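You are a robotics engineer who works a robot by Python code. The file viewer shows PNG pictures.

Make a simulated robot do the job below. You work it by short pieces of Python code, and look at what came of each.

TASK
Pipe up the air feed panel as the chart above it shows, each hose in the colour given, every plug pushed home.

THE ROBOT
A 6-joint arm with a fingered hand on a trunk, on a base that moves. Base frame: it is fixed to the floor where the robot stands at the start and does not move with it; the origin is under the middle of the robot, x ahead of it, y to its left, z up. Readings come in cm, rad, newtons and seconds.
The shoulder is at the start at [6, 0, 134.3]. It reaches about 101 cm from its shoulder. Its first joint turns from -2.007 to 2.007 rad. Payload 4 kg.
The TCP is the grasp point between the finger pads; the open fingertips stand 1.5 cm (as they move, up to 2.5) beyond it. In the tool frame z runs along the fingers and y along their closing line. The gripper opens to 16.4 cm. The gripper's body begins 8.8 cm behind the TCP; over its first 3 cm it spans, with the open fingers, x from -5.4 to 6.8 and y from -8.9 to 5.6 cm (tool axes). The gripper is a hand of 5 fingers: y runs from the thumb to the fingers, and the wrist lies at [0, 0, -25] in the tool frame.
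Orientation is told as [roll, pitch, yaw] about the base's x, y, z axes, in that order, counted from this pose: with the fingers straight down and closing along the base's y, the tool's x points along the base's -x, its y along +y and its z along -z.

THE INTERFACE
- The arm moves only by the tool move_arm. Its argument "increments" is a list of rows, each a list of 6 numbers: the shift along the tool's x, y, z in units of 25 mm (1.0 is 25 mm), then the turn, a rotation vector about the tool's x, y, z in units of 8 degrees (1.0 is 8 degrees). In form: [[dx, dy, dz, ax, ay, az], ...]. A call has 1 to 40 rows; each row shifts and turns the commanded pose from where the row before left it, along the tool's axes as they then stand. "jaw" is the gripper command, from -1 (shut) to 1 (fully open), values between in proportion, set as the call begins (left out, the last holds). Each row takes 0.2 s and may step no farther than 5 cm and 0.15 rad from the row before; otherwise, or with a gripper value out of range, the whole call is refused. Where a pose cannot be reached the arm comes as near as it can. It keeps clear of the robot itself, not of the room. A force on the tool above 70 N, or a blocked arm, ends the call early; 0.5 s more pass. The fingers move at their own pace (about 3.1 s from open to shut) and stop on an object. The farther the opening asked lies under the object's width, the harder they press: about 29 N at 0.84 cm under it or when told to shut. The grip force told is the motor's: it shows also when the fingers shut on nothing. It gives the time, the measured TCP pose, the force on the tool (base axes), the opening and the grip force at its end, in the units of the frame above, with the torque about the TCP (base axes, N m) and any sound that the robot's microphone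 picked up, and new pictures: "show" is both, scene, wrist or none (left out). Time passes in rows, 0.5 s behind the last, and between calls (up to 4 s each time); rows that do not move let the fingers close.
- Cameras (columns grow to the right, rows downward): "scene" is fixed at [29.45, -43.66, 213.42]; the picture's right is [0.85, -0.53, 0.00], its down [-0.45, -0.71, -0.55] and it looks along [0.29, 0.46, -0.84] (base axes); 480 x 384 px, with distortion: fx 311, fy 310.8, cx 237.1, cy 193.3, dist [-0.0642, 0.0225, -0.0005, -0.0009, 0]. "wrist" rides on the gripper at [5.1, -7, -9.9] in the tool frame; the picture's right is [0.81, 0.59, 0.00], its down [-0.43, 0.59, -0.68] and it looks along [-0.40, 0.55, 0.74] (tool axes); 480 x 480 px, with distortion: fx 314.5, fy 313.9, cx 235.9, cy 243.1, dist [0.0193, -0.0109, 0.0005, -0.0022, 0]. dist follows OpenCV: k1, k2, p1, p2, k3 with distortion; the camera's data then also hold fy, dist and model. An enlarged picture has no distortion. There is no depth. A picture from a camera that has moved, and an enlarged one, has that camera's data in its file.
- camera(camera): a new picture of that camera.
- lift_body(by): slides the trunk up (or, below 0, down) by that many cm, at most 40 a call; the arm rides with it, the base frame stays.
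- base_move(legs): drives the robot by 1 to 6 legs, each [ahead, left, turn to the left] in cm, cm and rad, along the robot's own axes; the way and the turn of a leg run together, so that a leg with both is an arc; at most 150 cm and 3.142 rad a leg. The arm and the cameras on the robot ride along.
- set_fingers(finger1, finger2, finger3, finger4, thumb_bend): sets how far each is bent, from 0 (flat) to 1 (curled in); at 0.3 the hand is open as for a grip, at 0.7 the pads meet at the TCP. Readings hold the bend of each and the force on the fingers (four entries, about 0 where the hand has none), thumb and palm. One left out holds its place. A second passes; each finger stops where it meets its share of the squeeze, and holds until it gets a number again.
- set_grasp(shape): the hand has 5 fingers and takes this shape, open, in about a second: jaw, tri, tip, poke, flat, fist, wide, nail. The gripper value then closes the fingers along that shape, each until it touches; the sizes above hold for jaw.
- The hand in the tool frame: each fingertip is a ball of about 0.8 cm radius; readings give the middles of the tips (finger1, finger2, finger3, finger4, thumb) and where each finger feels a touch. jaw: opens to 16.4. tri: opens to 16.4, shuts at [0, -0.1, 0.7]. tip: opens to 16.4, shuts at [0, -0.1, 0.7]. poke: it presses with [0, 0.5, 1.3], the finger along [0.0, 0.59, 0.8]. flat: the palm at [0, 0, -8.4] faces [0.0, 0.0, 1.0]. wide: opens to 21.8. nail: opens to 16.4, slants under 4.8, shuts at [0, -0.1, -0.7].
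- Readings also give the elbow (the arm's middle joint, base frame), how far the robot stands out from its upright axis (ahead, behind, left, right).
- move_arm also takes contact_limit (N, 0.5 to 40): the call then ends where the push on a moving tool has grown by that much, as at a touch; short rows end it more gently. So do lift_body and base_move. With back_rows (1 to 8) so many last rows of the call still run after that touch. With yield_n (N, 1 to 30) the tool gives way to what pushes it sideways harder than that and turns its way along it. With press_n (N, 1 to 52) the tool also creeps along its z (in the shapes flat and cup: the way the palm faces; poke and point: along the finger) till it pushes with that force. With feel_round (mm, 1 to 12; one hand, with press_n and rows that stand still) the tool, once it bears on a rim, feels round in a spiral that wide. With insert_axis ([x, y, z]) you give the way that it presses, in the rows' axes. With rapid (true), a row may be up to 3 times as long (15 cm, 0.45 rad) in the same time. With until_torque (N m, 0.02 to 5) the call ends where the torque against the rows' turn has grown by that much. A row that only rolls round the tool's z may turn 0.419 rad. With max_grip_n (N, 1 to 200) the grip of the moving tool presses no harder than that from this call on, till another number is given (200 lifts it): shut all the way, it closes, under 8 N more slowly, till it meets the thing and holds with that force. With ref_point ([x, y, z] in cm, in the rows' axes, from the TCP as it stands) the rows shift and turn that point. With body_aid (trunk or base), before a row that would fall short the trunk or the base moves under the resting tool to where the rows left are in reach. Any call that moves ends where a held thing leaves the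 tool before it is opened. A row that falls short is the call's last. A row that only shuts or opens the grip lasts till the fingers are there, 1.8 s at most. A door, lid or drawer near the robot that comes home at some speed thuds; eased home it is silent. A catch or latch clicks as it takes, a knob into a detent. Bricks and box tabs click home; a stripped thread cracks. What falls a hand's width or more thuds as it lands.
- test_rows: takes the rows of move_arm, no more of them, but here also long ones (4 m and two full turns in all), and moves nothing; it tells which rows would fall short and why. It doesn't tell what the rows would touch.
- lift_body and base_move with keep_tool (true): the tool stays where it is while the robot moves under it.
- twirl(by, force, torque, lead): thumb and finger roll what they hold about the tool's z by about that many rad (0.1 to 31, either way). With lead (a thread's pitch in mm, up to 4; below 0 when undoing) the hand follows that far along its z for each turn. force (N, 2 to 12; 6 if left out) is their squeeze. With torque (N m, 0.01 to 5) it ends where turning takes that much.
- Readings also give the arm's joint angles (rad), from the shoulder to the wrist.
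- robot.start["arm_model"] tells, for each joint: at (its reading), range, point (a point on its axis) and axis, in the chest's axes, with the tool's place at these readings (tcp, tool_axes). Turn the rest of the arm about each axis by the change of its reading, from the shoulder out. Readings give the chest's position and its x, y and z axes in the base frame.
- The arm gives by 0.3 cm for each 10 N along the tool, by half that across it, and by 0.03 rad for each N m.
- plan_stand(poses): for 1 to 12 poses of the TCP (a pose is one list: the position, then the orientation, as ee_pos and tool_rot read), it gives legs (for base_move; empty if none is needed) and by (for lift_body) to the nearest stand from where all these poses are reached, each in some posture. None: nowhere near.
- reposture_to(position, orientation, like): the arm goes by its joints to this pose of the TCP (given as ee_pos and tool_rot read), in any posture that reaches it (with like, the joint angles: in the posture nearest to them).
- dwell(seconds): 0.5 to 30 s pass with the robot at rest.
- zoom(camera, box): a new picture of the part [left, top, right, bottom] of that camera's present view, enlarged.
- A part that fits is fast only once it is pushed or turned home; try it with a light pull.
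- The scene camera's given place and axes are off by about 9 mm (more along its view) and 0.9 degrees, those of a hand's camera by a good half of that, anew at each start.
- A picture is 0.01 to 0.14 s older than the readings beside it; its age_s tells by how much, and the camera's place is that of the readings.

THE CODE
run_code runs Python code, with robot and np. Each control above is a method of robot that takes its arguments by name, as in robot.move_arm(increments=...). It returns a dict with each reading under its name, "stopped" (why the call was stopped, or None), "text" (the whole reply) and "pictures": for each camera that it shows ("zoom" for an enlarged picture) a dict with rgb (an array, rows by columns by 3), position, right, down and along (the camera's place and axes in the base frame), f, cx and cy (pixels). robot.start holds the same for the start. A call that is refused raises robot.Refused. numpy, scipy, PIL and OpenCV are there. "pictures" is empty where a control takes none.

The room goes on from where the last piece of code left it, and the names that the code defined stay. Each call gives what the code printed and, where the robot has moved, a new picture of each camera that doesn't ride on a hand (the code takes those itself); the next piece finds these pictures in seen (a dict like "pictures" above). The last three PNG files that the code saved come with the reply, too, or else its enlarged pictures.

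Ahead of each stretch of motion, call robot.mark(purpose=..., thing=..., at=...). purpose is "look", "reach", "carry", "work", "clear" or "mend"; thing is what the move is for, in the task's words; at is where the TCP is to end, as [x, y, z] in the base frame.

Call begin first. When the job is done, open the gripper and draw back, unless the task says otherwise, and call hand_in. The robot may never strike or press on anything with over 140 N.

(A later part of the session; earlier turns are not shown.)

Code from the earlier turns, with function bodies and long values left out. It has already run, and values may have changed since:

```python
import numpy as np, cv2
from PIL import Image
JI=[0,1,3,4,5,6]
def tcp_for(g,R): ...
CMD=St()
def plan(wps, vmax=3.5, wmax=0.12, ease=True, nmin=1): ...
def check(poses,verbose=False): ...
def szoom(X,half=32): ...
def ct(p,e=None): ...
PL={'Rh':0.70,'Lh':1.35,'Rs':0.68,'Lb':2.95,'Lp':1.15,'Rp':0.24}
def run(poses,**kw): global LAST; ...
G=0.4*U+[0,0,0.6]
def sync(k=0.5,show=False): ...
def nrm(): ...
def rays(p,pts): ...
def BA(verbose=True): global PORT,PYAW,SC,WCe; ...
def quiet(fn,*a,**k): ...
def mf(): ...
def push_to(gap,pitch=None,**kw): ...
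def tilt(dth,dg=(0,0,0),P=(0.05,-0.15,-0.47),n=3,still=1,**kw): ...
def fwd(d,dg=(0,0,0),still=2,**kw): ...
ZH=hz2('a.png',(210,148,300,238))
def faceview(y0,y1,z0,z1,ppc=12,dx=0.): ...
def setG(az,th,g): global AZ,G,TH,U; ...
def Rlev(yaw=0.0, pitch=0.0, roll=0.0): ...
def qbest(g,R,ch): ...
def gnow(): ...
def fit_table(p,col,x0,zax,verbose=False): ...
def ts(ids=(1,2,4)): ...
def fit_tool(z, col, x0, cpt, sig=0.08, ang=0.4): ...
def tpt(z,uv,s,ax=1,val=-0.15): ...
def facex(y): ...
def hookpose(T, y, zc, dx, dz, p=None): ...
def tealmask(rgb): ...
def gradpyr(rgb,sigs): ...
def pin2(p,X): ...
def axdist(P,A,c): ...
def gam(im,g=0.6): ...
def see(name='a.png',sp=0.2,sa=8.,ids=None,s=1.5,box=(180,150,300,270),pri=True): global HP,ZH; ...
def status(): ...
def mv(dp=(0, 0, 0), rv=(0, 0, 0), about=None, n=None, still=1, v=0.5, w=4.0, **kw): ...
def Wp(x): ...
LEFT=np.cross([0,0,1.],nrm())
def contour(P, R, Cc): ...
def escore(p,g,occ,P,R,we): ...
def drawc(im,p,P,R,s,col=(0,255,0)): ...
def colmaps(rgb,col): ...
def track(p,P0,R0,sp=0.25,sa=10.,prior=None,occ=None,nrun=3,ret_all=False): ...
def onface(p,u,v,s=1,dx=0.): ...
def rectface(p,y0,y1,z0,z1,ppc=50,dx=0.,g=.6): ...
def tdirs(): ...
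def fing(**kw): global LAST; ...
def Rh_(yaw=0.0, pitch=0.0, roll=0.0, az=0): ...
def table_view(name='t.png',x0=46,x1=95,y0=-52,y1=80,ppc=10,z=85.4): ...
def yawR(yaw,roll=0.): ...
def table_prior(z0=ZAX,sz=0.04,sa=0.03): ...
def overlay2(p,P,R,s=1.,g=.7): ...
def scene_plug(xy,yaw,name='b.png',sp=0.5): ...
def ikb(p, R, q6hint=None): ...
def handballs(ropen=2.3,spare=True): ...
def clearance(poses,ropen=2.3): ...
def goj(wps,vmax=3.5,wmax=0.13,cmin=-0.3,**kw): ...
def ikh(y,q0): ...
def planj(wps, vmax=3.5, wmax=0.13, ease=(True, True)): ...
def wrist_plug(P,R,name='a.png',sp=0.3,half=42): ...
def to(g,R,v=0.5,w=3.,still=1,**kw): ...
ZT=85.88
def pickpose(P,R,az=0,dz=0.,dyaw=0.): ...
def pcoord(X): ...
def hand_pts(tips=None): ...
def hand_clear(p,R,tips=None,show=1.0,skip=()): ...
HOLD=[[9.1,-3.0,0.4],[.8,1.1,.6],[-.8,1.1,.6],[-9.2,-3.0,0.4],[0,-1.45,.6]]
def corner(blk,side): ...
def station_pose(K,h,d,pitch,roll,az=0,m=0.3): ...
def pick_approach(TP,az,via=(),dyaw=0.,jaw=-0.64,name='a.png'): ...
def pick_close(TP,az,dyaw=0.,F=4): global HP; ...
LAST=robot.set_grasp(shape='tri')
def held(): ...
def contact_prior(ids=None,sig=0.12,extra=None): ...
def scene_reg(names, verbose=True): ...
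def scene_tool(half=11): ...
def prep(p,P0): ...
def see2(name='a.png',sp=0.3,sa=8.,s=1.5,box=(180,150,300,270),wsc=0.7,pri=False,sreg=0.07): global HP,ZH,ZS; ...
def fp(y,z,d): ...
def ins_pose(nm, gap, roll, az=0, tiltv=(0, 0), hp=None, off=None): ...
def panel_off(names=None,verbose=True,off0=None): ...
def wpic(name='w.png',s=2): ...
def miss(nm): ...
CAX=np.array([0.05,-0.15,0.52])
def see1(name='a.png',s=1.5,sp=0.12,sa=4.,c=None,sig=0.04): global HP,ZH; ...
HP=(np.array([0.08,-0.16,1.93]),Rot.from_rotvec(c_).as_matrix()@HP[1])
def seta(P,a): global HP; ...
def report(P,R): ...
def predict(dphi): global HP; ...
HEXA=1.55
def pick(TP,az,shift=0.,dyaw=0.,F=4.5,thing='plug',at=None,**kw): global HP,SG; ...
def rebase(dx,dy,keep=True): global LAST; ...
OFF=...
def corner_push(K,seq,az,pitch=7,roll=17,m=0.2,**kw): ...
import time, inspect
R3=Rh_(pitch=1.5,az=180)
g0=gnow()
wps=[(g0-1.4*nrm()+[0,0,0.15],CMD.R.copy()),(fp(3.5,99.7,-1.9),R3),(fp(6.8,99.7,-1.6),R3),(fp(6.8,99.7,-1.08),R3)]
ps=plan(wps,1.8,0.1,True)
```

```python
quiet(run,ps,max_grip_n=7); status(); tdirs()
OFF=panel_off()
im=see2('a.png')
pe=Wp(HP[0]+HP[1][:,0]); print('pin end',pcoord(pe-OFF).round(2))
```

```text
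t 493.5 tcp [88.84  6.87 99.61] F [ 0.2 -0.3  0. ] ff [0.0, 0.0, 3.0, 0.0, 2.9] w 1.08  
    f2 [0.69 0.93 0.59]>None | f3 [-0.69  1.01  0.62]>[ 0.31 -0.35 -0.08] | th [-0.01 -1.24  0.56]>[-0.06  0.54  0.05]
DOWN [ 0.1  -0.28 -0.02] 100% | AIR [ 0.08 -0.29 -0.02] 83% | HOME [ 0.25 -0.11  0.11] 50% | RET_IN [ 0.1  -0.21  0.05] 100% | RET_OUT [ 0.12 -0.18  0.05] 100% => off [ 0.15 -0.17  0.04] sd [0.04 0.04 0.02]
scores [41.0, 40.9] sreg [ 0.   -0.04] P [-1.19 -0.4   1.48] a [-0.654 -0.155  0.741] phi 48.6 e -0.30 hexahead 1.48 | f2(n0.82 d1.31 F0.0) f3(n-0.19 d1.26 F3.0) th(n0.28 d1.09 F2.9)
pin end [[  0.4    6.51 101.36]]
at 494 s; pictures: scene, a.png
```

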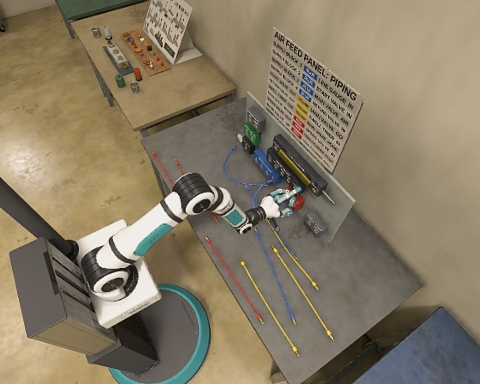

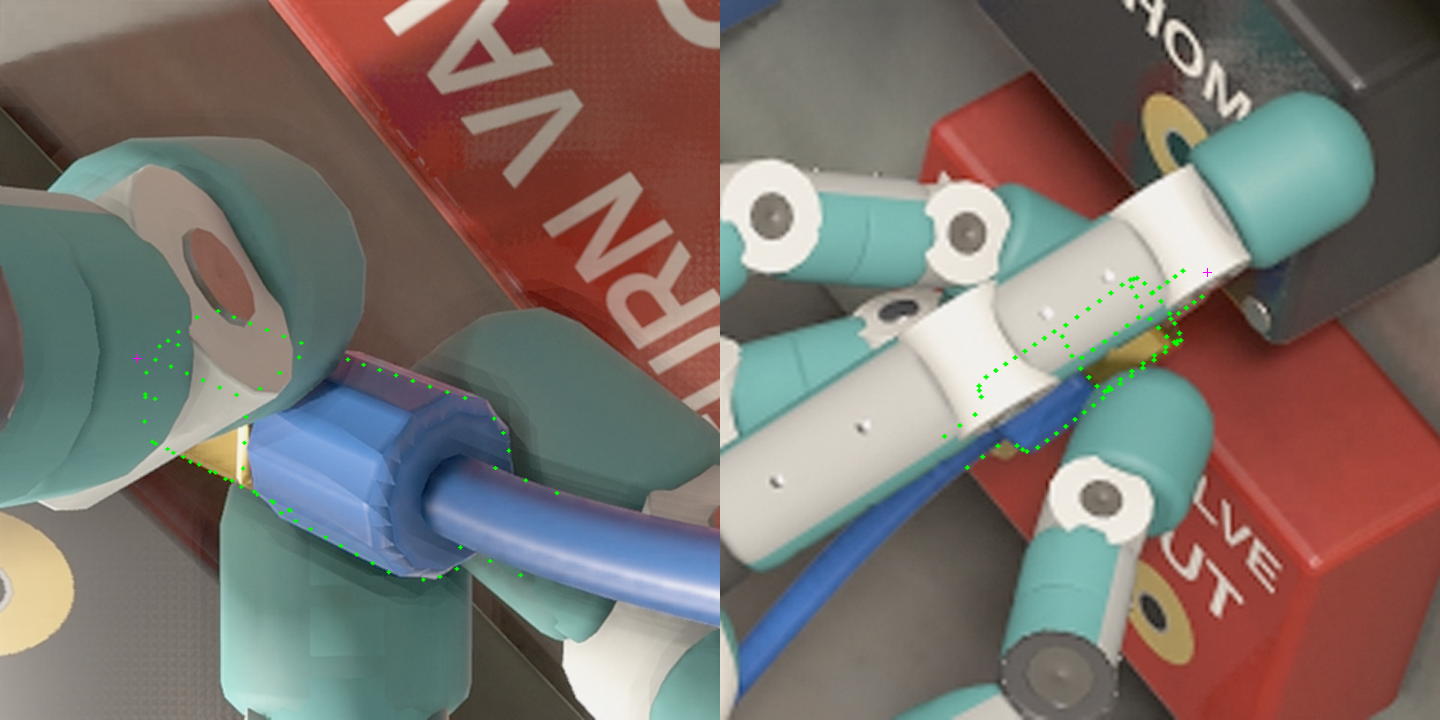

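```python
def hookseq(y,seq,az,**kw):
    ps=[(tcp_for(fp(y,z,d),Rh_(pitch=p,az=az)),Rh_(pitch=p,az=az)) for z,d,p in seq]; quiet(run,ps,**kw); status(); tdirs()
hookseq(6.8,[(100.15,-1.12,1.5),(100.55,-1.22,1.5),(100.95,-1.38,1.0)],180)
predict(22); im=see('a.png')
```

```text
t 494.6 tcp [ 88.71   6.81 101.  ] F [ 0.4 -0.1 -0.4] ff [0.1, 0.1, 0.1, 0.0, 1.8] w 1.05  
    f2 [0.78 0.85 0.59]>None | f3 [-0.59  0.87  0.51]>None | th [-0.03 -0.93  0.44]>[0.  0.2 0.1]
scores [10.5, 10.5, 8.8] P [-1.06 -0.17  1.51] a [-0.33  -0.038  0.943] phi 70.7 e -0.70 hexahead 1.32 | f2(n1.43 d1.73 F0.1) f3(n0.11 d1.00 F0.1) th(n0.62 d1.02 F1.8)
at 495 s; pictures: scene, a.png
```

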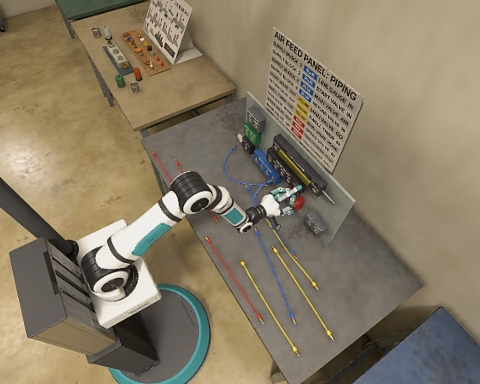

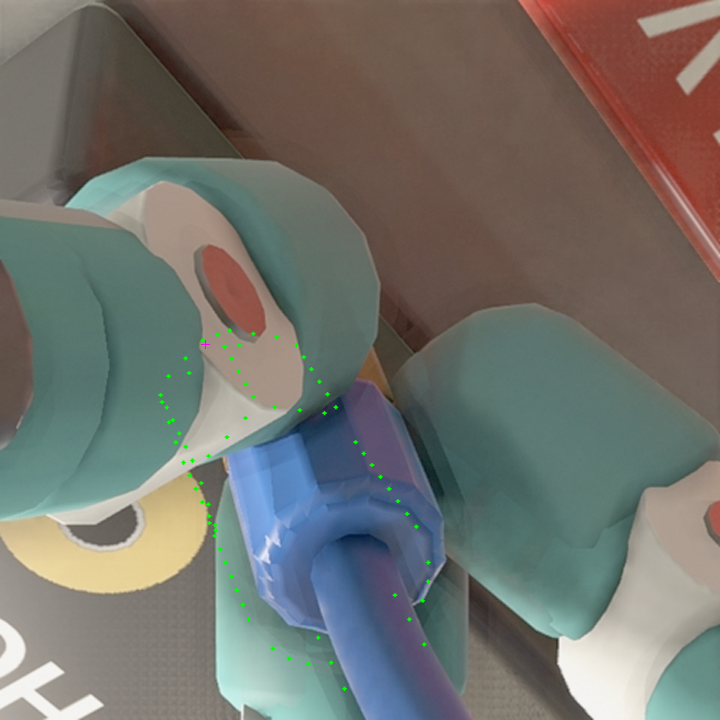

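```python
print(LAST['text'])
best=[]
for ph in (78,88,98):
    a=np.array([-np.cos(np.radians(ph)),0,np.sin(np.radians(ph))]); seta(np.array([0.0,0.0,0.5])+1.3*a,a)
    rs=track(ZH,HP[0],HP[1],0.2,8,None,ret_all=True); best.append(rs[0]); print(ph,round(rs[0][0],1),rs[0][1].round(2),rs[0][2][:,0].round(2))
best.sort(key=lambda r:-r[0]); HP=(best[0][1],best[0][2]); report(*HP)
Image.fromarray(overlay2(ZH,*HP,1.5,.6)).save('a.png')
Image.fromarray(gam(cv2.resize(szoom(gnow(),10)['rgb'],None,fx=1.5,fy=1.5),.8)).save('b.png')
```

```text
clock: 494.6
ee_pos: [88.74, 6.74, 101.06]
tool_rot: [0.009, -1.549, 0.007]
wrist_force: [0.4, -0.1, -0.4]
torque: [0.0, 0.02, 0.04]
grip_width: 1.05
gripper_force: 5.3
shape: tri
bend: [0.24, 0.69, 0.69, 0.23, 0.67]
finger forces: [0.1, 0.1, 0.1, 0.0, 1.8, 0.0]
fingertips: [[9.35, -2.98, 0.32], [0.78, 0.85, 0.59], [-0.59, 0.87, 0.51], [-9.33, -3.04, 0.31], [-0.03, -0.93, 0.44]]
touch: [-, -, -, -, [-0.03, -0.73, 0.54]]
joint angles: [-0.026, 0.991, 0.0, 1.772, 0.014, -1.173, -1.574]
elbow: [44.77, 5.9, 137.95]
joints allow a turn about the tool's z of: [4.538, -1.396]
trunk travel left (down, up): [-74.6, 24.4]
robot x, y, heading: [6.9, 4.92, 0.002]
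stands out: [83.1, 31.9, 31.1, 31.3]
chest position: [7.35, 5.09, 121.81]
chest axes: [[1.0, 0.0005, -0.0021], [-0.0005, 1.0, -0.0009], [0.0021, 0.0009, 1.0]]
78 25.5 [-0.41  0.01  1.3 ] [-0.24  0.18  0.95]
88 25.6 [-0.56  0.1   1.07] [-0.32  0.25  0.91]
98 25.2 [-0.54  0.08  1.03] [-0.32  0.25  0.91]
P [-0.56  0.1   1.07] a [-0.32   0.251  0.914] phi 70.7 e -0.37 hexahead 0.75 | f2(n1.11 d1.46 F0.1) f3(n-0.21 d0.90 F0.1) th(n0.29 d0.86 F1.8)
at 495 s; pictures: a.png, b.png
```

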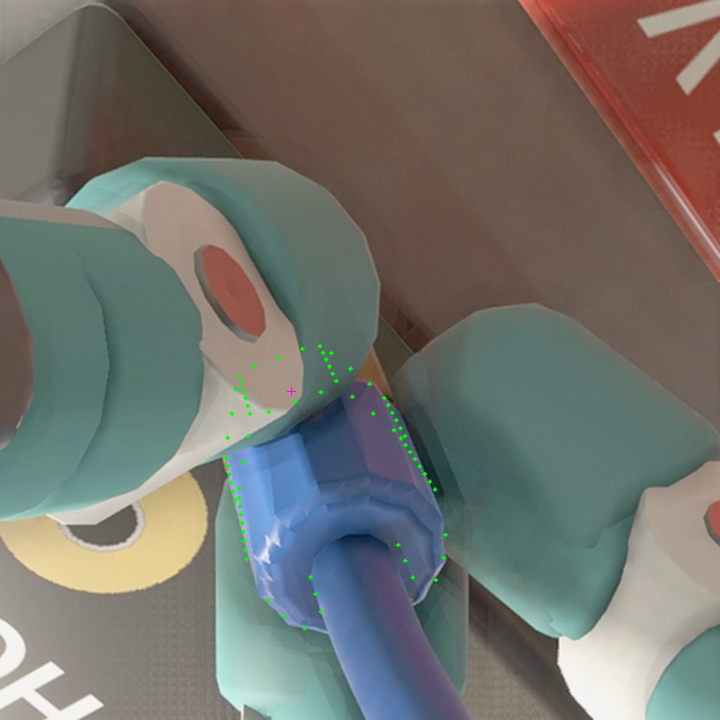

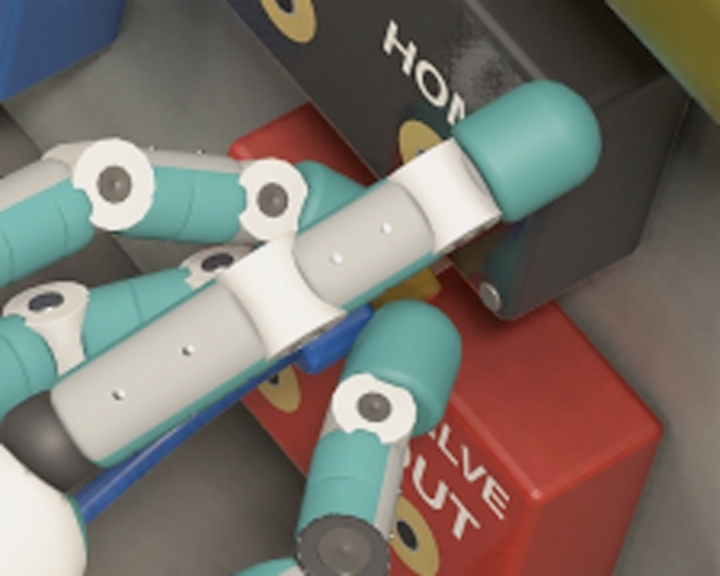

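```python
z=robot.zoom(camera='wrist',box=[160,140,320,300]); print({k:v for k,v in z.items() if k not in('pictures','text')}); ZH2=ct(z['pictures']['zoom'])
Image.fromarray(gam(cv2.resize(ZH2['rgb'],None,fx=2,fy=2,interpolation=cv2.INTER_CUBIC),.55)).save('a.png')
wpic('w.png')
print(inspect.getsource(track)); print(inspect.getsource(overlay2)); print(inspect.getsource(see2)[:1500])
```

```text
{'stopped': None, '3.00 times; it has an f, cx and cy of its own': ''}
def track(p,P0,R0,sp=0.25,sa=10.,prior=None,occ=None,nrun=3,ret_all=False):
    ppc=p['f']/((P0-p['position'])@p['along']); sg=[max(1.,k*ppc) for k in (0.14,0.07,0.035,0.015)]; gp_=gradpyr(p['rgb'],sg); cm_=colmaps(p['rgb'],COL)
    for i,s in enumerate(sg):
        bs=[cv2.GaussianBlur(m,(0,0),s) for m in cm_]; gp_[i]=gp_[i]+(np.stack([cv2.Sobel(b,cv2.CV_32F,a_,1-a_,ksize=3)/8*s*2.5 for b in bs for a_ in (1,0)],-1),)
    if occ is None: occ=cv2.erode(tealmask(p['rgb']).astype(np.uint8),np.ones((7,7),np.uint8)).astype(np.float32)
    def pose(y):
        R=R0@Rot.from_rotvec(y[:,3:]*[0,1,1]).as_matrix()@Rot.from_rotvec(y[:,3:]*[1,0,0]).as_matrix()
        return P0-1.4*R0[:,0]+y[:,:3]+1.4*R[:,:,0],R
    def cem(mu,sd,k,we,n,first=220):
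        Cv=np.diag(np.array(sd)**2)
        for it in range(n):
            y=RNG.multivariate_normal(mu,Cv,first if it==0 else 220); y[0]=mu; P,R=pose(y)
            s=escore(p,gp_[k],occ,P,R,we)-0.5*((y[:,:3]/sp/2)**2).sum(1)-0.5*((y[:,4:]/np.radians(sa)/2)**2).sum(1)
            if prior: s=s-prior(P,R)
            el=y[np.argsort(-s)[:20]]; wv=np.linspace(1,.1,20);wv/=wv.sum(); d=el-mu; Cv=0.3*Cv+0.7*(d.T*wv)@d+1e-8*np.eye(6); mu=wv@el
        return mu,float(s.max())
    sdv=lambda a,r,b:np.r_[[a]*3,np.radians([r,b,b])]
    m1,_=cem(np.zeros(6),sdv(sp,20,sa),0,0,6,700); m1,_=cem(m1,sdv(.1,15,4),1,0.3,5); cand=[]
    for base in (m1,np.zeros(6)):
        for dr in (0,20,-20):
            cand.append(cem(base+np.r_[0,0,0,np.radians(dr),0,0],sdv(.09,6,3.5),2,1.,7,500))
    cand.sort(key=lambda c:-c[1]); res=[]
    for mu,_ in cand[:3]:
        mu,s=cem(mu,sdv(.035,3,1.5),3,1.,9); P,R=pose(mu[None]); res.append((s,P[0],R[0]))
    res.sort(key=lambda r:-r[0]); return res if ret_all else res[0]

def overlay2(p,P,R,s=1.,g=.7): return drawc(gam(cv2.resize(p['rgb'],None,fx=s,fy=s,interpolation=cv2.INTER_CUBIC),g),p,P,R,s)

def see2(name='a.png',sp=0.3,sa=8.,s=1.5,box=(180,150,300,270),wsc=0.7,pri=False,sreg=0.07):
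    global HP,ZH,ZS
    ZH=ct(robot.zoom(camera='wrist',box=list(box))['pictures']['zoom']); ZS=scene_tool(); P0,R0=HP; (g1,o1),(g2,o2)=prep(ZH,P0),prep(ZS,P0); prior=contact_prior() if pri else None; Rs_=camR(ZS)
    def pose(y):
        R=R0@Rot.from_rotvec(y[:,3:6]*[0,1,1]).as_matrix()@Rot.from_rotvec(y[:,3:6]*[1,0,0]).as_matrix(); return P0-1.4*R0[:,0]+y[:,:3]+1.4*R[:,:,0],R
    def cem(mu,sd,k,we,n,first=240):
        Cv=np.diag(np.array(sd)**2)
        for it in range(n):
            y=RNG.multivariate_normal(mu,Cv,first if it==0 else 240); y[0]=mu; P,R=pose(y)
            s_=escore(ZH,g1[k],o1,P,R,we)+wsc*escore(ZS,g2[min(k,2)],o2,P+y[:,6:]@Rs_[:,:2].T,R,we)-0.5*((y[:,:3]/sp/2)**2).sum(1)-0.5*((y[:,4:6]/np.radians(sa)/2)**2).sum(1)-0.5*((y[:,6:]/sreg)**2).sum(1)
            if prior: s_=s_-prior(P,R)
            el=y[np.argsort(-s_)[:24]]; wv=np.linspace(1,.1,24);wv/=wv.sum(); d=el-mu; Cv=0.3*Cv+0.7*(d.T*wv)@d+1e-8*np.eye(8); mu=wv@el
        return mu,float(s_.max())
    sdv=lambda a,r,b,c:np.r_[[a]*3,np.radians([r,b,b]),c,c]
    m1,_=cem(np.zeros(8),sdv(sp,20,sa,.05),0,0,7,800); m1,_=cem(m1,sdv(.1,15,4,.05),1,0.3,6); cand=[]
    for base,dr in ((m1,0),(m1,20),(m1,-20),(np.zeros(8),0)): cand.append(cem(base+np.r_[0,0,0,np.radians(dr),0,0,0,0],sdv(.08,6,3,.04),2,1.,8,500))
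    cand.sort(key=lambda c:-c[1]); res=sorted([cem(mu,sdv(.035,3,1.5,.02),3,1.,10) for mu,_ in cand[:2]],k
at 495 s; pictures: a.png, w.png
```

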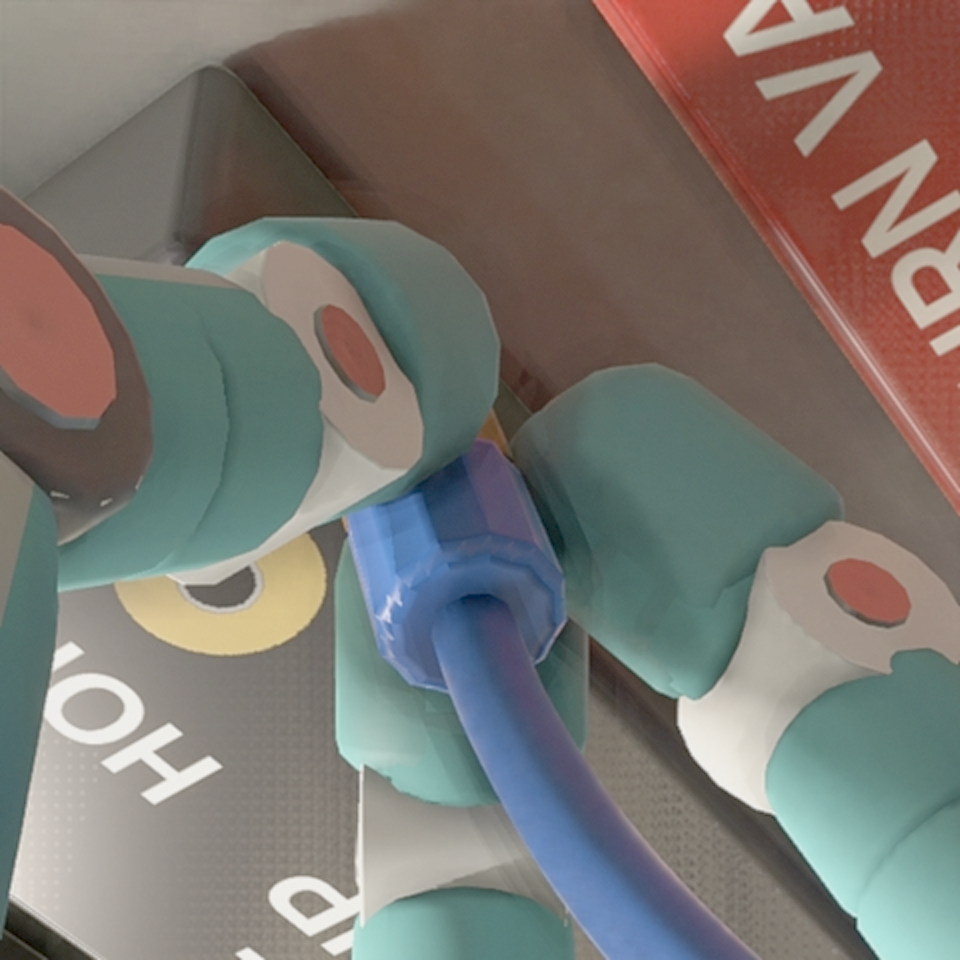

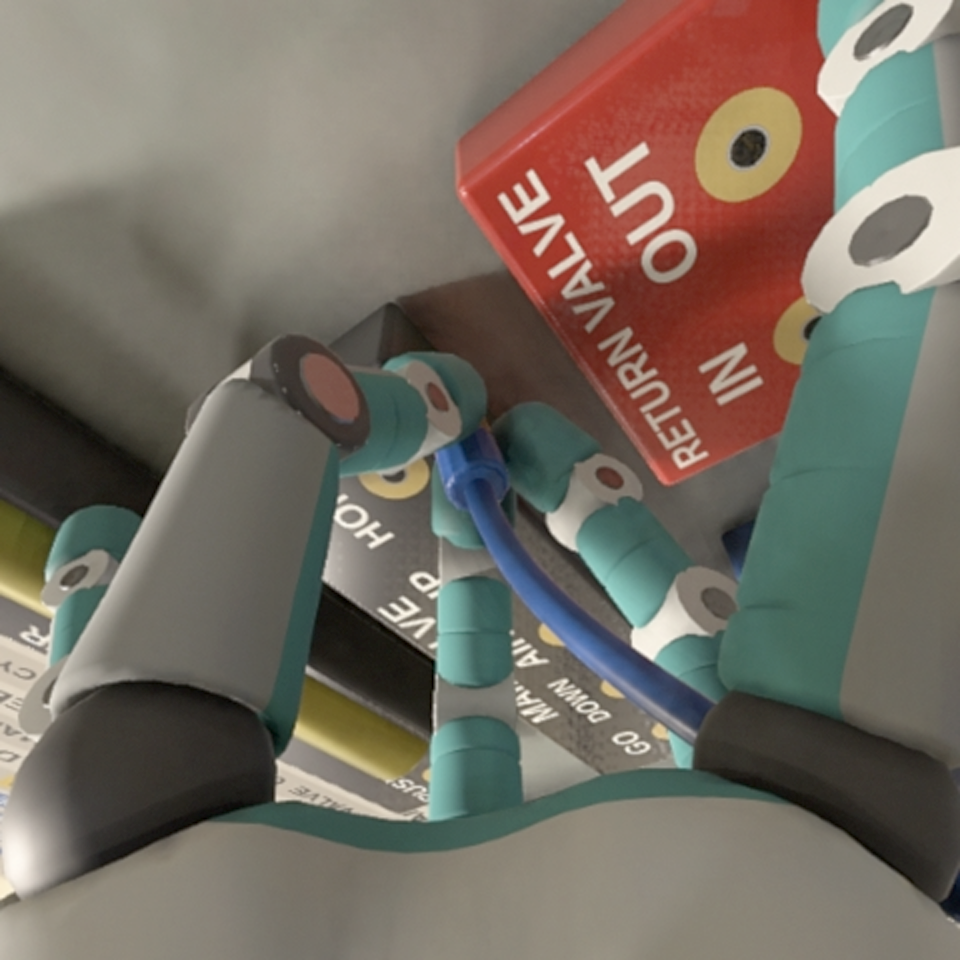

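```python
ZH=ct(robot.zoom(camera='wrist',box=[180,150,300,270])['pictures']['zoom']); best=[]
o=np.array(ZH['position']); ray=rays(ZH,np.array([[350/1.5,545/1.5]]))[0]; ray/=np.linalg.norm(ray)
for t in (12.0,12.5,13.0):
  for a in ((-.2,-.05,.97),(-.3,.1,.95)):
    a=np.array(a)/np.linalg.norm(a); seta(o+t*ray+2.97*a,a)
    rs=track(ZH,HP[0],HP[1],0.12,5,None,ret_all=True); best.append(rs[0]); print(t,HP[0].round(2),round(rs[0][0],1),rs[0][1].round(2),rs[0][2][:,0].round(2))
best.sort(key=lambda r:-r[0]); HP=(best[0][1],best[0][2]); report(*HP)
Image.fromarray(overlay2(ZH,*HP,1.5,.6)).save('a.png')
```

```text
12.0 [-0.05 -1.    0.99] 26.3 [-0.21 -0.6   1.14] [-0.21  0.02  0.98]
12.0 [-0.35 -0.55  0.91] 26.7 [-0.23 -0.53  1.15] [-0.21  0.04  0.98]
12.5 [-0.25 -0.72  1.36] 28.2 [-0.34 -0.53  1.21] [-0.24  0.02  0.97]
12.5 [-0.54 -0.27  1.27] 27.9 [-0.52  0.06  1.  ] [-0.32  0.25  0.91]
13.0 [-0.44 -0.44  1.73] 25.9 [-0.35 -0.55  1.31] [-0.23 -0.02  0.97]
13.0 [-0.73  0.01  1.64] 23.8 [-0.45  0.03  1.45] [-0.23  0.14  0.96]
P [-0.34 -0.53  1.21] a [-0.243  0.016  0.97 ] phi 75.9 e -0.19 hexahead 0.77 | f2(n0.94 d1.68 F0.1) f3(n-0.41 d1.46 F0.1) th(n0.12 d0.41 F1.8)
at 495 s; pictures: a.png
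```

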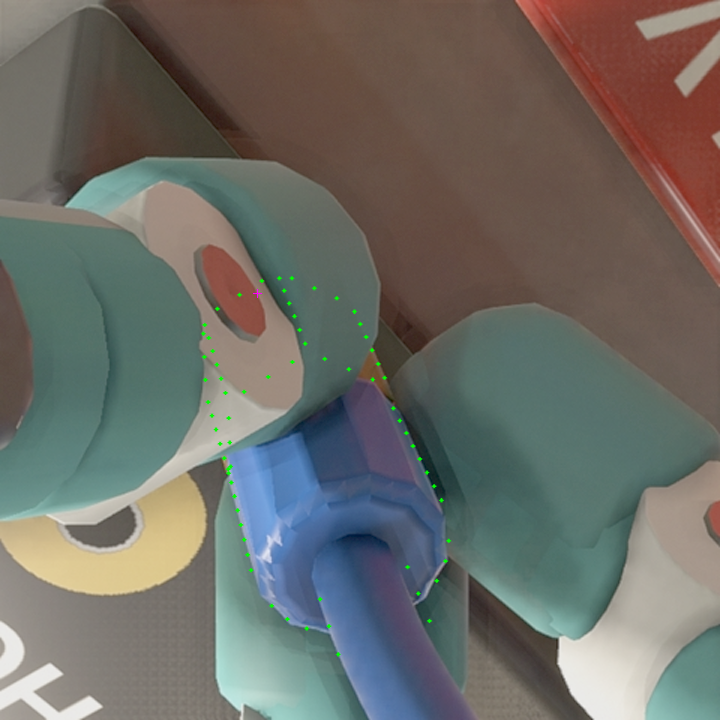

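```python
a=np.array([-.23,0,.97]); seta((-0.45,-0.2,1.75),a)
hookseq(6.8,[(101.3,-1.45,1.0),(101.6,-1.5,.5),(101.78,-1.52,.5)],180,jaw=-1,max_grip_n=9)
predict(13); im=see1('a.png',c=np.array([0,-0.1,0.52]),sig=0.08); report(*HP)
```

```text
t 495.8 tcp [ 88.57   6.8  101.83] F [-1.5 -0.1 -1.8] ff [0.0, 3.6, 3.1, 0.0, 4.4] w 1.01  
    f2 [0.75 0.84 0.57]>[-0.31 -0.38 -0.01] | f3 [-0.61  0.78  0.52]>[ 0.23 -0.33 -0.04] | th [-0.03 -0.93  0.44]>[0.04 0.15 0.  ]
scores [24.3, 24.2, 24.2] P [-0.02 -0.04  1.48] a [0.089 0.169 0.982]
P [-0.02 -0.04  1.48] a [0.089 0.169 0.982] phi 95.2 e -0.13 hexahead 0.97 | f2(n0.85 d1.32 F3.6) f3(n-0.50 d1.10 F3.1) th(n0.08 d0.70 F4.4)
at 496 s; pictures: scene, a.png
```

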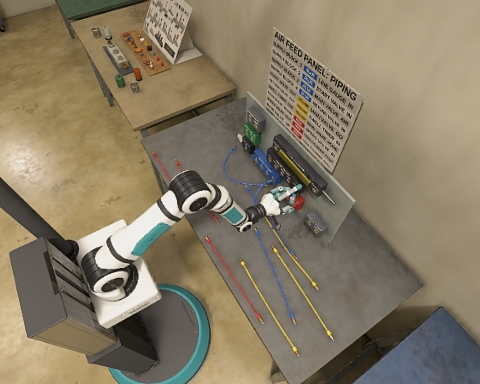

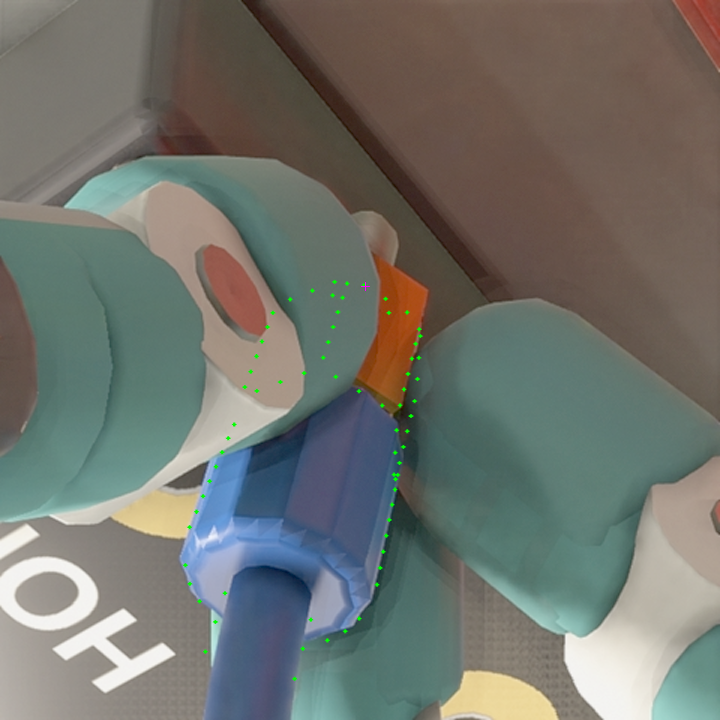

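```python
best=[]
for P0,a in (((0.3,-0.1,1.8),(.25,0,.97)),((0.35,-0.2,1.5),(.25,-.05,.97)),((0.2,-0.0,1.9),(.2,.1,.97))):
    seta(P0,a); rs=track(ZH,HP[0],HP[1],0.1,4,None,ret_all=True); best.append(rs[0]); print(round(rs[0][0],1),rs[0][1].round(2),rs[0][2][:,0].round(2))
best.sort(key=lambda r:-r[0]); HP=(best[0][1],best[0][2]); report(*HP)
im=see2('a.png',sp=0.15,sa=4)
print(pcoord(Wp(HP[0])-OFF),pcoord(Wp(HP[0]+HP[1][:,0])-OFF))
```

```text
26.9 [ 0.13 -0.15  1.8 ] [0.21 0.02 0.98]
26.2 [ 0.12 -0.19  1.56] [0.16 0.09 0.98]
25.4 [ 0.08 -0.13  1.66] [0.16 0.09 0.98]
P [ 0.13 -0.15  1.8 ] a [0.212 0.024 0.977] phi 102.3 e -0.17 hexahead 1.30 | f2(n0.87 d1.34 F3.6) f3(n-0.45 d1.07 F3.1) th(n0.13 d0.75 F4.4)
scores [35.4, 35.3] sreg [ 0.1  -0.05] P [ 0.16 -0.2   1.85] a [0.226 0.044 0.973] phi 103.1 e -0.17 hexahead 1.35 | f2(n0.87 d1.39 F3.6) f3(n-0.45 d1.14 F3.1) th(n0.13 d0.68 F4.4)
[[ -0.287   6.793 101.609]] [[  0.684   6.849 101.374]]
at 500 s; pictures: a.png
```

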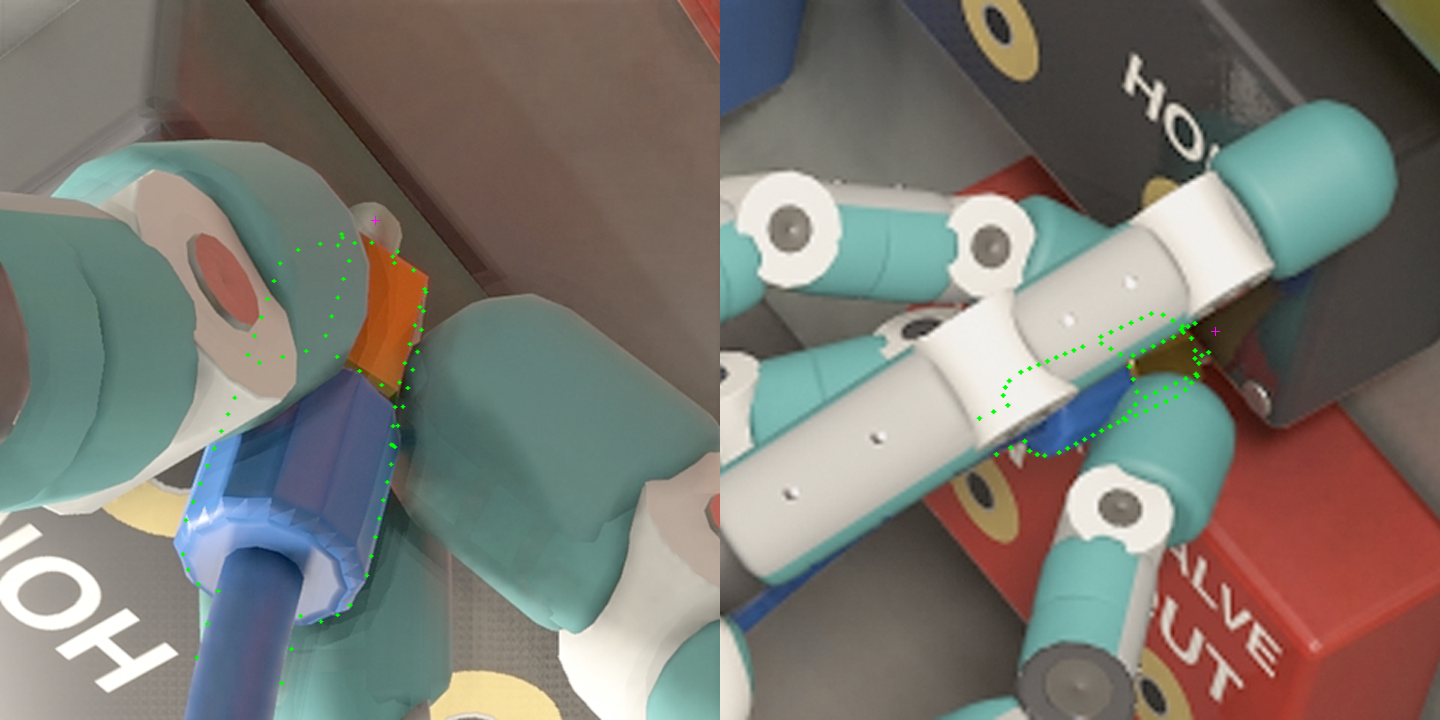

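```python
hookseq(6.8,[(101.55,-1.72,.5)],180)
predict(-8); im=see1('a.png',c=np.array([0,-0.15,0.52]),sig=0.08); report(*HP)
```

```text
t 501.1 tcp [ 88.37   6.8  101.6 ] F [-0.7 -0.1 -0.9] ff [0.0, 4.1, 4.8, 0.0, 6.5] w 1.0  
    f2 [0.71 0.75 0.61]>[-0.47 -0.38 -0.01] | f3 [-0.86  0.8   0.55]>[ 0.45 -0.41  0.  ] | th [ 0.07 -1.11  0.4 ]>[-0.05  0.32  0.04]
scores [26.2, 26.2, 26.1] P [ 0.09 -0.23  1.74] a [0.12  0.05  0.992]
P [ 0.09 -0.23  1.74] a [0.12  0.05  0.992] phi 96.9 e -0.06 hexahead 1.25 | f2(n0.75 d1.27 F4.1) f3(n-0.80 d1.35 F4.8) th(n0.14 d0.83 F6.5)
at 501 s; pictures: scene, a.png
```

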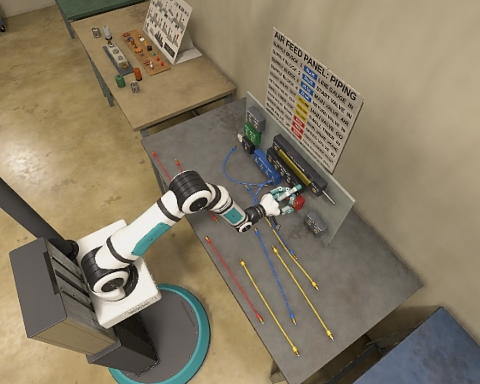

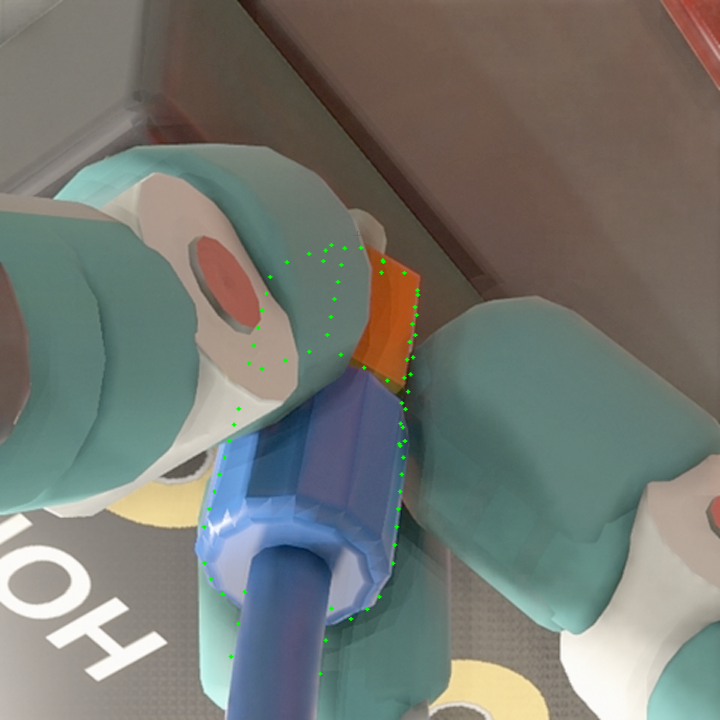

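```python
hookseq(6.8,[(101.3,-2.0,.5),(101.0,-2.8,.5)],180,max_grip_n=16)
predict(-4); im=see1('a.png',c=np.array([0,-0.15,0.52]),sig=0.08); report(*HP)
for roll in (-35,-45):
    for gap in (1.2,-1.0):
        g,R=ins_pose('RET_IN',gap,roll,180); print(roll,gap,g.round(2),np.degrees(ikb(tcp_for(g,R),R)[0][JI]).round(0),hand_clear(tcp_for(g,R)-OFF,R,None,1.2))
```

```text
t 502.3 tcp [ 87.29   6.79 101.05] F [ 0.   0.7 -0.4] ff [0.0, 8.8, 8.6, 0.0, 12.3] w 1.0  
    f2 [0.73 0.68 0.58]>[-0.36 -0.31  0.03] | f3 [-0.7   0.71  0.49]>[ 0.43 -0.33  0.06] | th [ 0.07 -1.11  0.4 ]>[-0.06  0.31  0.1 ]
scores [27.6, 26.9, 26.8] P [ 0.06 -0.18  1.75] a [0.088 0.055 0.995]
P [ 0.06 -0.18  1.75] a [0.088 0.055 0.995] phi 95.1 e -0.09 hexahead 1.28 | f2(n0.77 d1.20 F8.8) f3(n-0.65 d1.16 F8.6) th(n0.13 d0.86 F12.3)
-35 1.2 [87.35  9.62 93.53] [  -5.   72.   93.    4.  -81. -126.] {'wr-TABLE': 0.16}
-35 -1.0 [89.55  9.65 93.53] [  -5.   74.   89.    4.  -78. -126.] {'wr-TABLE': 0.16, 'f2-RETURN': 0.23, 'f3-RETURN': 0.45, 'th-RETURN': 0.57}
-45 1.2 [87.35  9.61 93.52] [  -5.   72.   93.    3.  -81. -136.] {'wr-TABLE': 0.19}
-45 -1.0 [89.55  9.64 93.52] [  -4.   74.   89.    2.  -78. -136.] {'wr-TABLE': 0.19, 'f2-RETURN': 0.23, 'f3-RETURN': 0.45, 'th-RETURN': 0.57}
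at 502 s; pictures: scene, a.png
```

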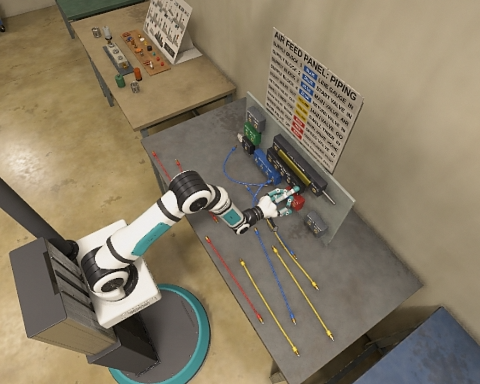

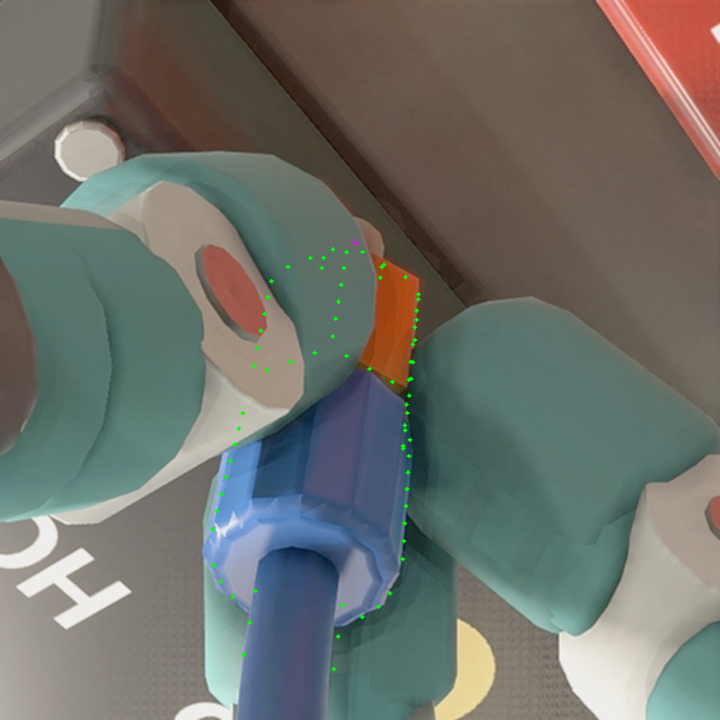

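```python
def ins2(nm,gap,roll,az,pmin=-2.,pmax=10.):
    P,Rp=HP; a=Rp[:,0]; aw=Rh_(roll=roll,az=az)@a
    R=Rh_(yaw=-np.degrees(aw@LEFT),pitch=float(np.clip(np.degrees(aw[2]),pmin,pmax)),roll=roll,az=az)
    pe=P+PL['Lp']*a; g1=PORT[nm]+OFF-gap*nrm()-R@(pe-G)
    c=P-1.3*a; g2=PORT[nm]+OFF-(gap+2.3)*nrm()-R@(c-G); s=np.clip(-gap/0.9,0,1)
    return g1+s*(g2-g1),R
seta((0.10,-0.18,1.78),(0.11,0.04,0.99))
robot.mark(purpose='carry',thing='blue hose plug to RETURN VALVE IN',at=list(map(float,PORT['RET_IN']-2*nrm())))
g,R=ins2('RET_IN',1.0,-40,180)
ps=plan([(g-0.8*nrm()+[0,-0.5,1.5],R),(g,R)],2.2,0.11,True); check(ps)
print(min([min(hand_clear(p-OFF,R_,None,3).values(),default=3) for p,R_ in ps]))
quiet(run,ps); status(); tdirs(); sync(0.5)
OFF=panel_off(); im=see2('a.png',sp=0.12,sa=4); miss('RET_IN')
```

```text
rows 10 margin 4 deg, max dq 0.10, min|q5| 70, end q [  -4.   69.   95.    1.  -77. -130.]
2.09
t 504.7 tcp [86.9   9.73 93.56] F [ 0.3  0.3 -0.4] ff [0.0, 8.8, 8.6, 0.1, 12.4] w 1.0  
    f2 [0.73 0.68 0.58]>[-0.36 -0.28  0.06] | f3 [-0.7   0.71  0.49]>[ 0.49 -0.27  0.01] | th [ 0.07 -1.11  0.4 ]>[-0.03  0.32  0.07]
RET_IN [-0.01 -0.03  0.07] 58% => off [ 0.03 -0.02  0.07] sd [0.18 0.14 0.08]
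scores [50.4, 50.4] sreg [-0.01 -0.01] P [ 0.07 -0.23  1.8 ] a [0.105 0.018 0.994] phi 96.0 e -0.11 hexahead 1.32 | f2(n0.79 d1.22 F8.8) f3(n-0.63 d1.15 F8.6) th(n0.15 d0.87 F12.4)
pin end: gap 0.84 left -0.29 up 0.13 | tilt left -0.8 up -3.3
at 505 s; pictures: scene, a.png
```

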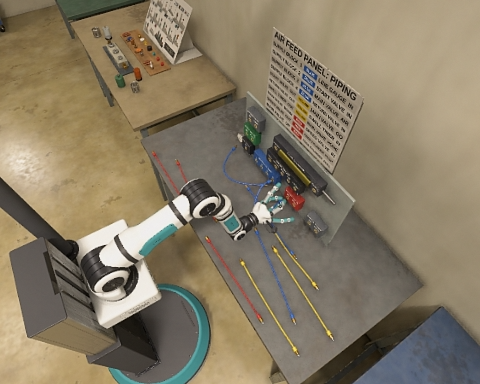

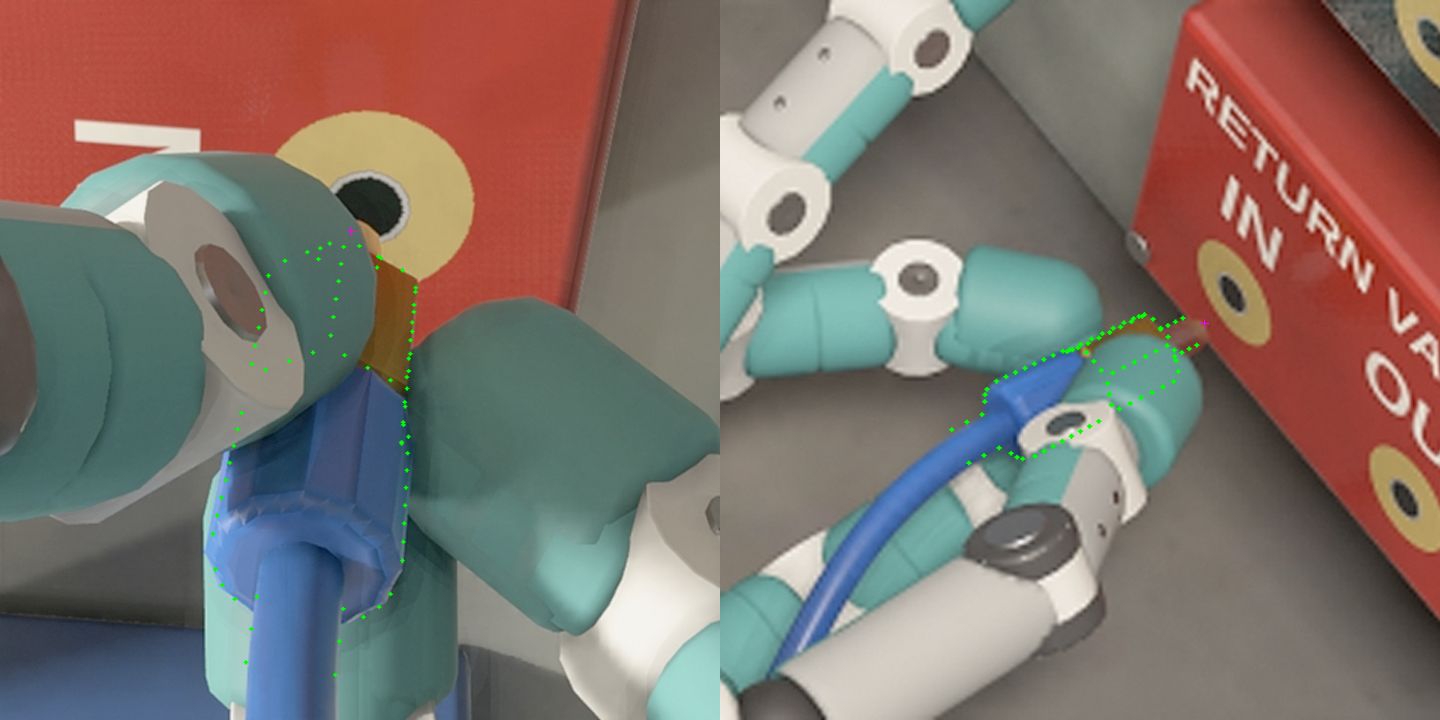

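```python
OFF=OFF+[0,0.03,0.01]
robot.mark(purpose='work',thing='blue hose plug into RETURN VALVE IN',at=list(map(float,PORT['RET_IN']-1.8*nrm())))
g,R=ins2('RET_IN',0.2,-40,180); to(g,R,v=0.4,still=0,max_grip_n=200)
im=see2('a.png',sp=0.08,sa=3); miss('RET_IN')
```

```text
t 506.1 tcp [87.56  9.91 93.52] F [-0.6  0.1  0. ] ff [0.0, 15.8, 16.4, 0.1, 23.7] w 0.94  
scores [45.1, 45.1] sreg [-0.09 -0.09] P [ 0.04 -0.15  1.84] a [0.09  0.008 0.996] phi 95.2 e -0.13 hexahead 1.35 | f2(n0.80 d1.16 F15.8) f3(n-0.56 d1.10 F16.4) th(n0.14 d0.86 F23.7)
pin end: gap 0.16 left 0.08 up -0.01 | tilt left 0.1 up -2.3
at 506 s; pictures: scene, a.png
```

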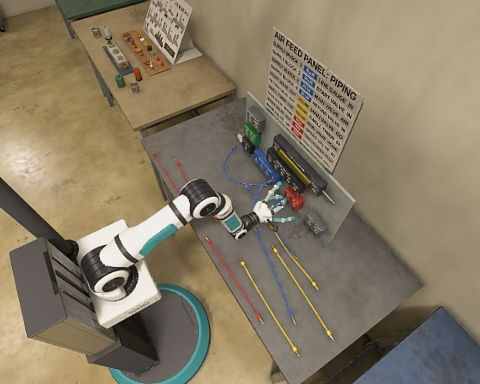

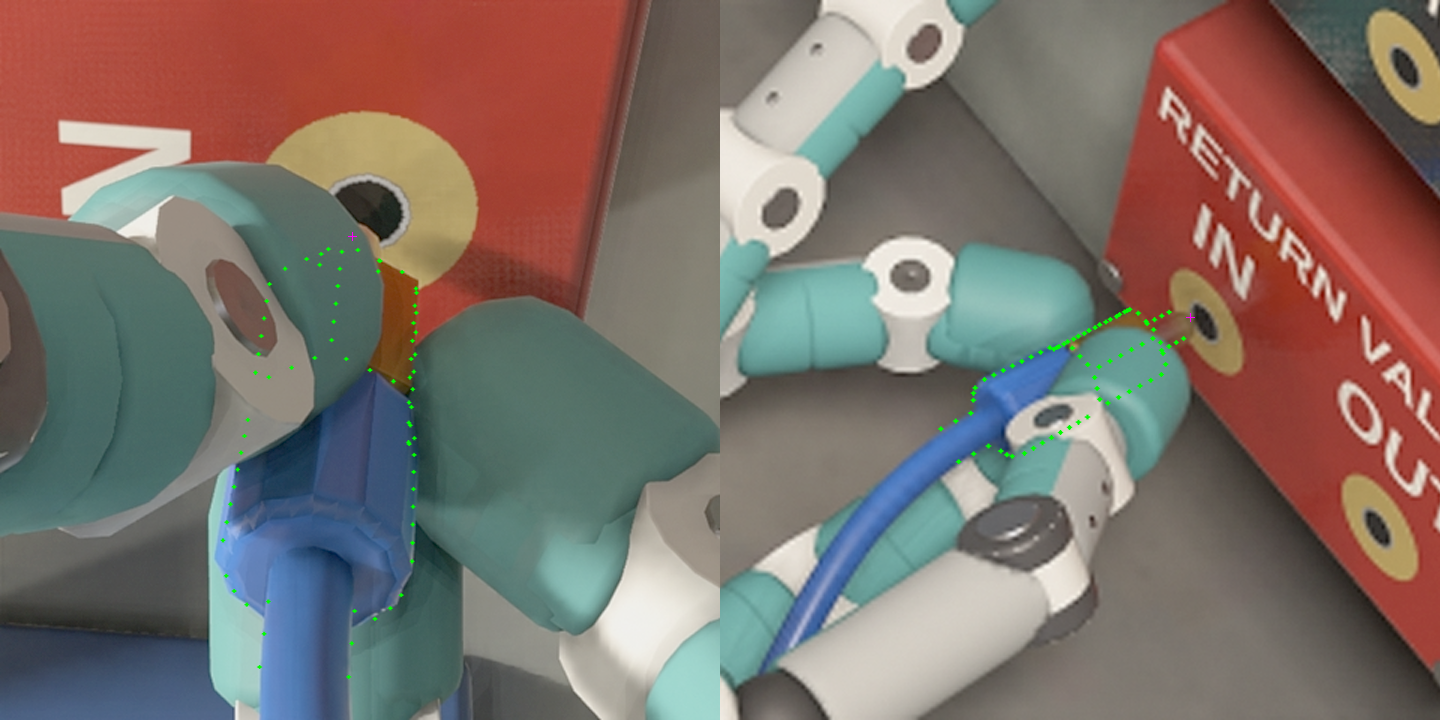

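```python
def heard(): return [l for l in LAST['text'].split('\n') if 'heard' in l]
def slide(ds,lat=None,still=0,**kw):
    # rows along the port axis (cumulative distances), with a sideways shift spread over them
    lat=np.zeros(3) if lat is None else np.array(lat,float); p0=CMD.p.copy(); ps=[(p0+d*nrm()+lat*min(1,(i+1)/max(1,len(ds))),CMD.R.copy()) for i,d in enumerate(ds)]
    quiet(run,ps+[ps[-1]]*still,**kw); status()
def gapnow(nm): return -(Wp(HP[0]+PL['Lp']*HP[1][:,0])-PORT[nm]-OFF)@nrm()
p0=CMD.p+[0,-0.05,-0.08]; quiet(run,[(p0+d*nrm(),CMD.R.copy()) for d in (0.1,0.4,0.75)]); status(); print(gapnow('RET_IN'))
if -LAST['wrist_force'][0]<11:
    slide([0.3,0.6,0.9,1.1],lat=[0,0,-0.06]); print(gapnow('RET_IN'))
im=see2('a.png',sp=0.08,sa=3)
```

```text
t 509.0 tcp [88.31  9.87 93.44] F [-4.3  0.6 -0.4] ff [0.0, 17.5, 18.3, 0.0, 25.5] w 0.99  
-0.5927535956020413
t 510.1 tcp [89.41  9.88 93.38] F [-10.9  -0.4   1.5] ff [0.1, 17.3, 18.8, 0.0, 26.4] w 0.99  ['heard: snap']
-1.692753595602045
scores [36.2, 36.1] sreg [-0.07 -0.01] P [-0.01 -0.17  1.74] a [0.051 0.012 0.999] phi 92.9 e -0.12 hexahead 1.25 | f2(n0.80 d1.18 F17.3) f3(n-0.56 d1.05 F18.8) th(n0.13 d0.85 F26.4)
at 510 s; pictures: scene, a.png
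```

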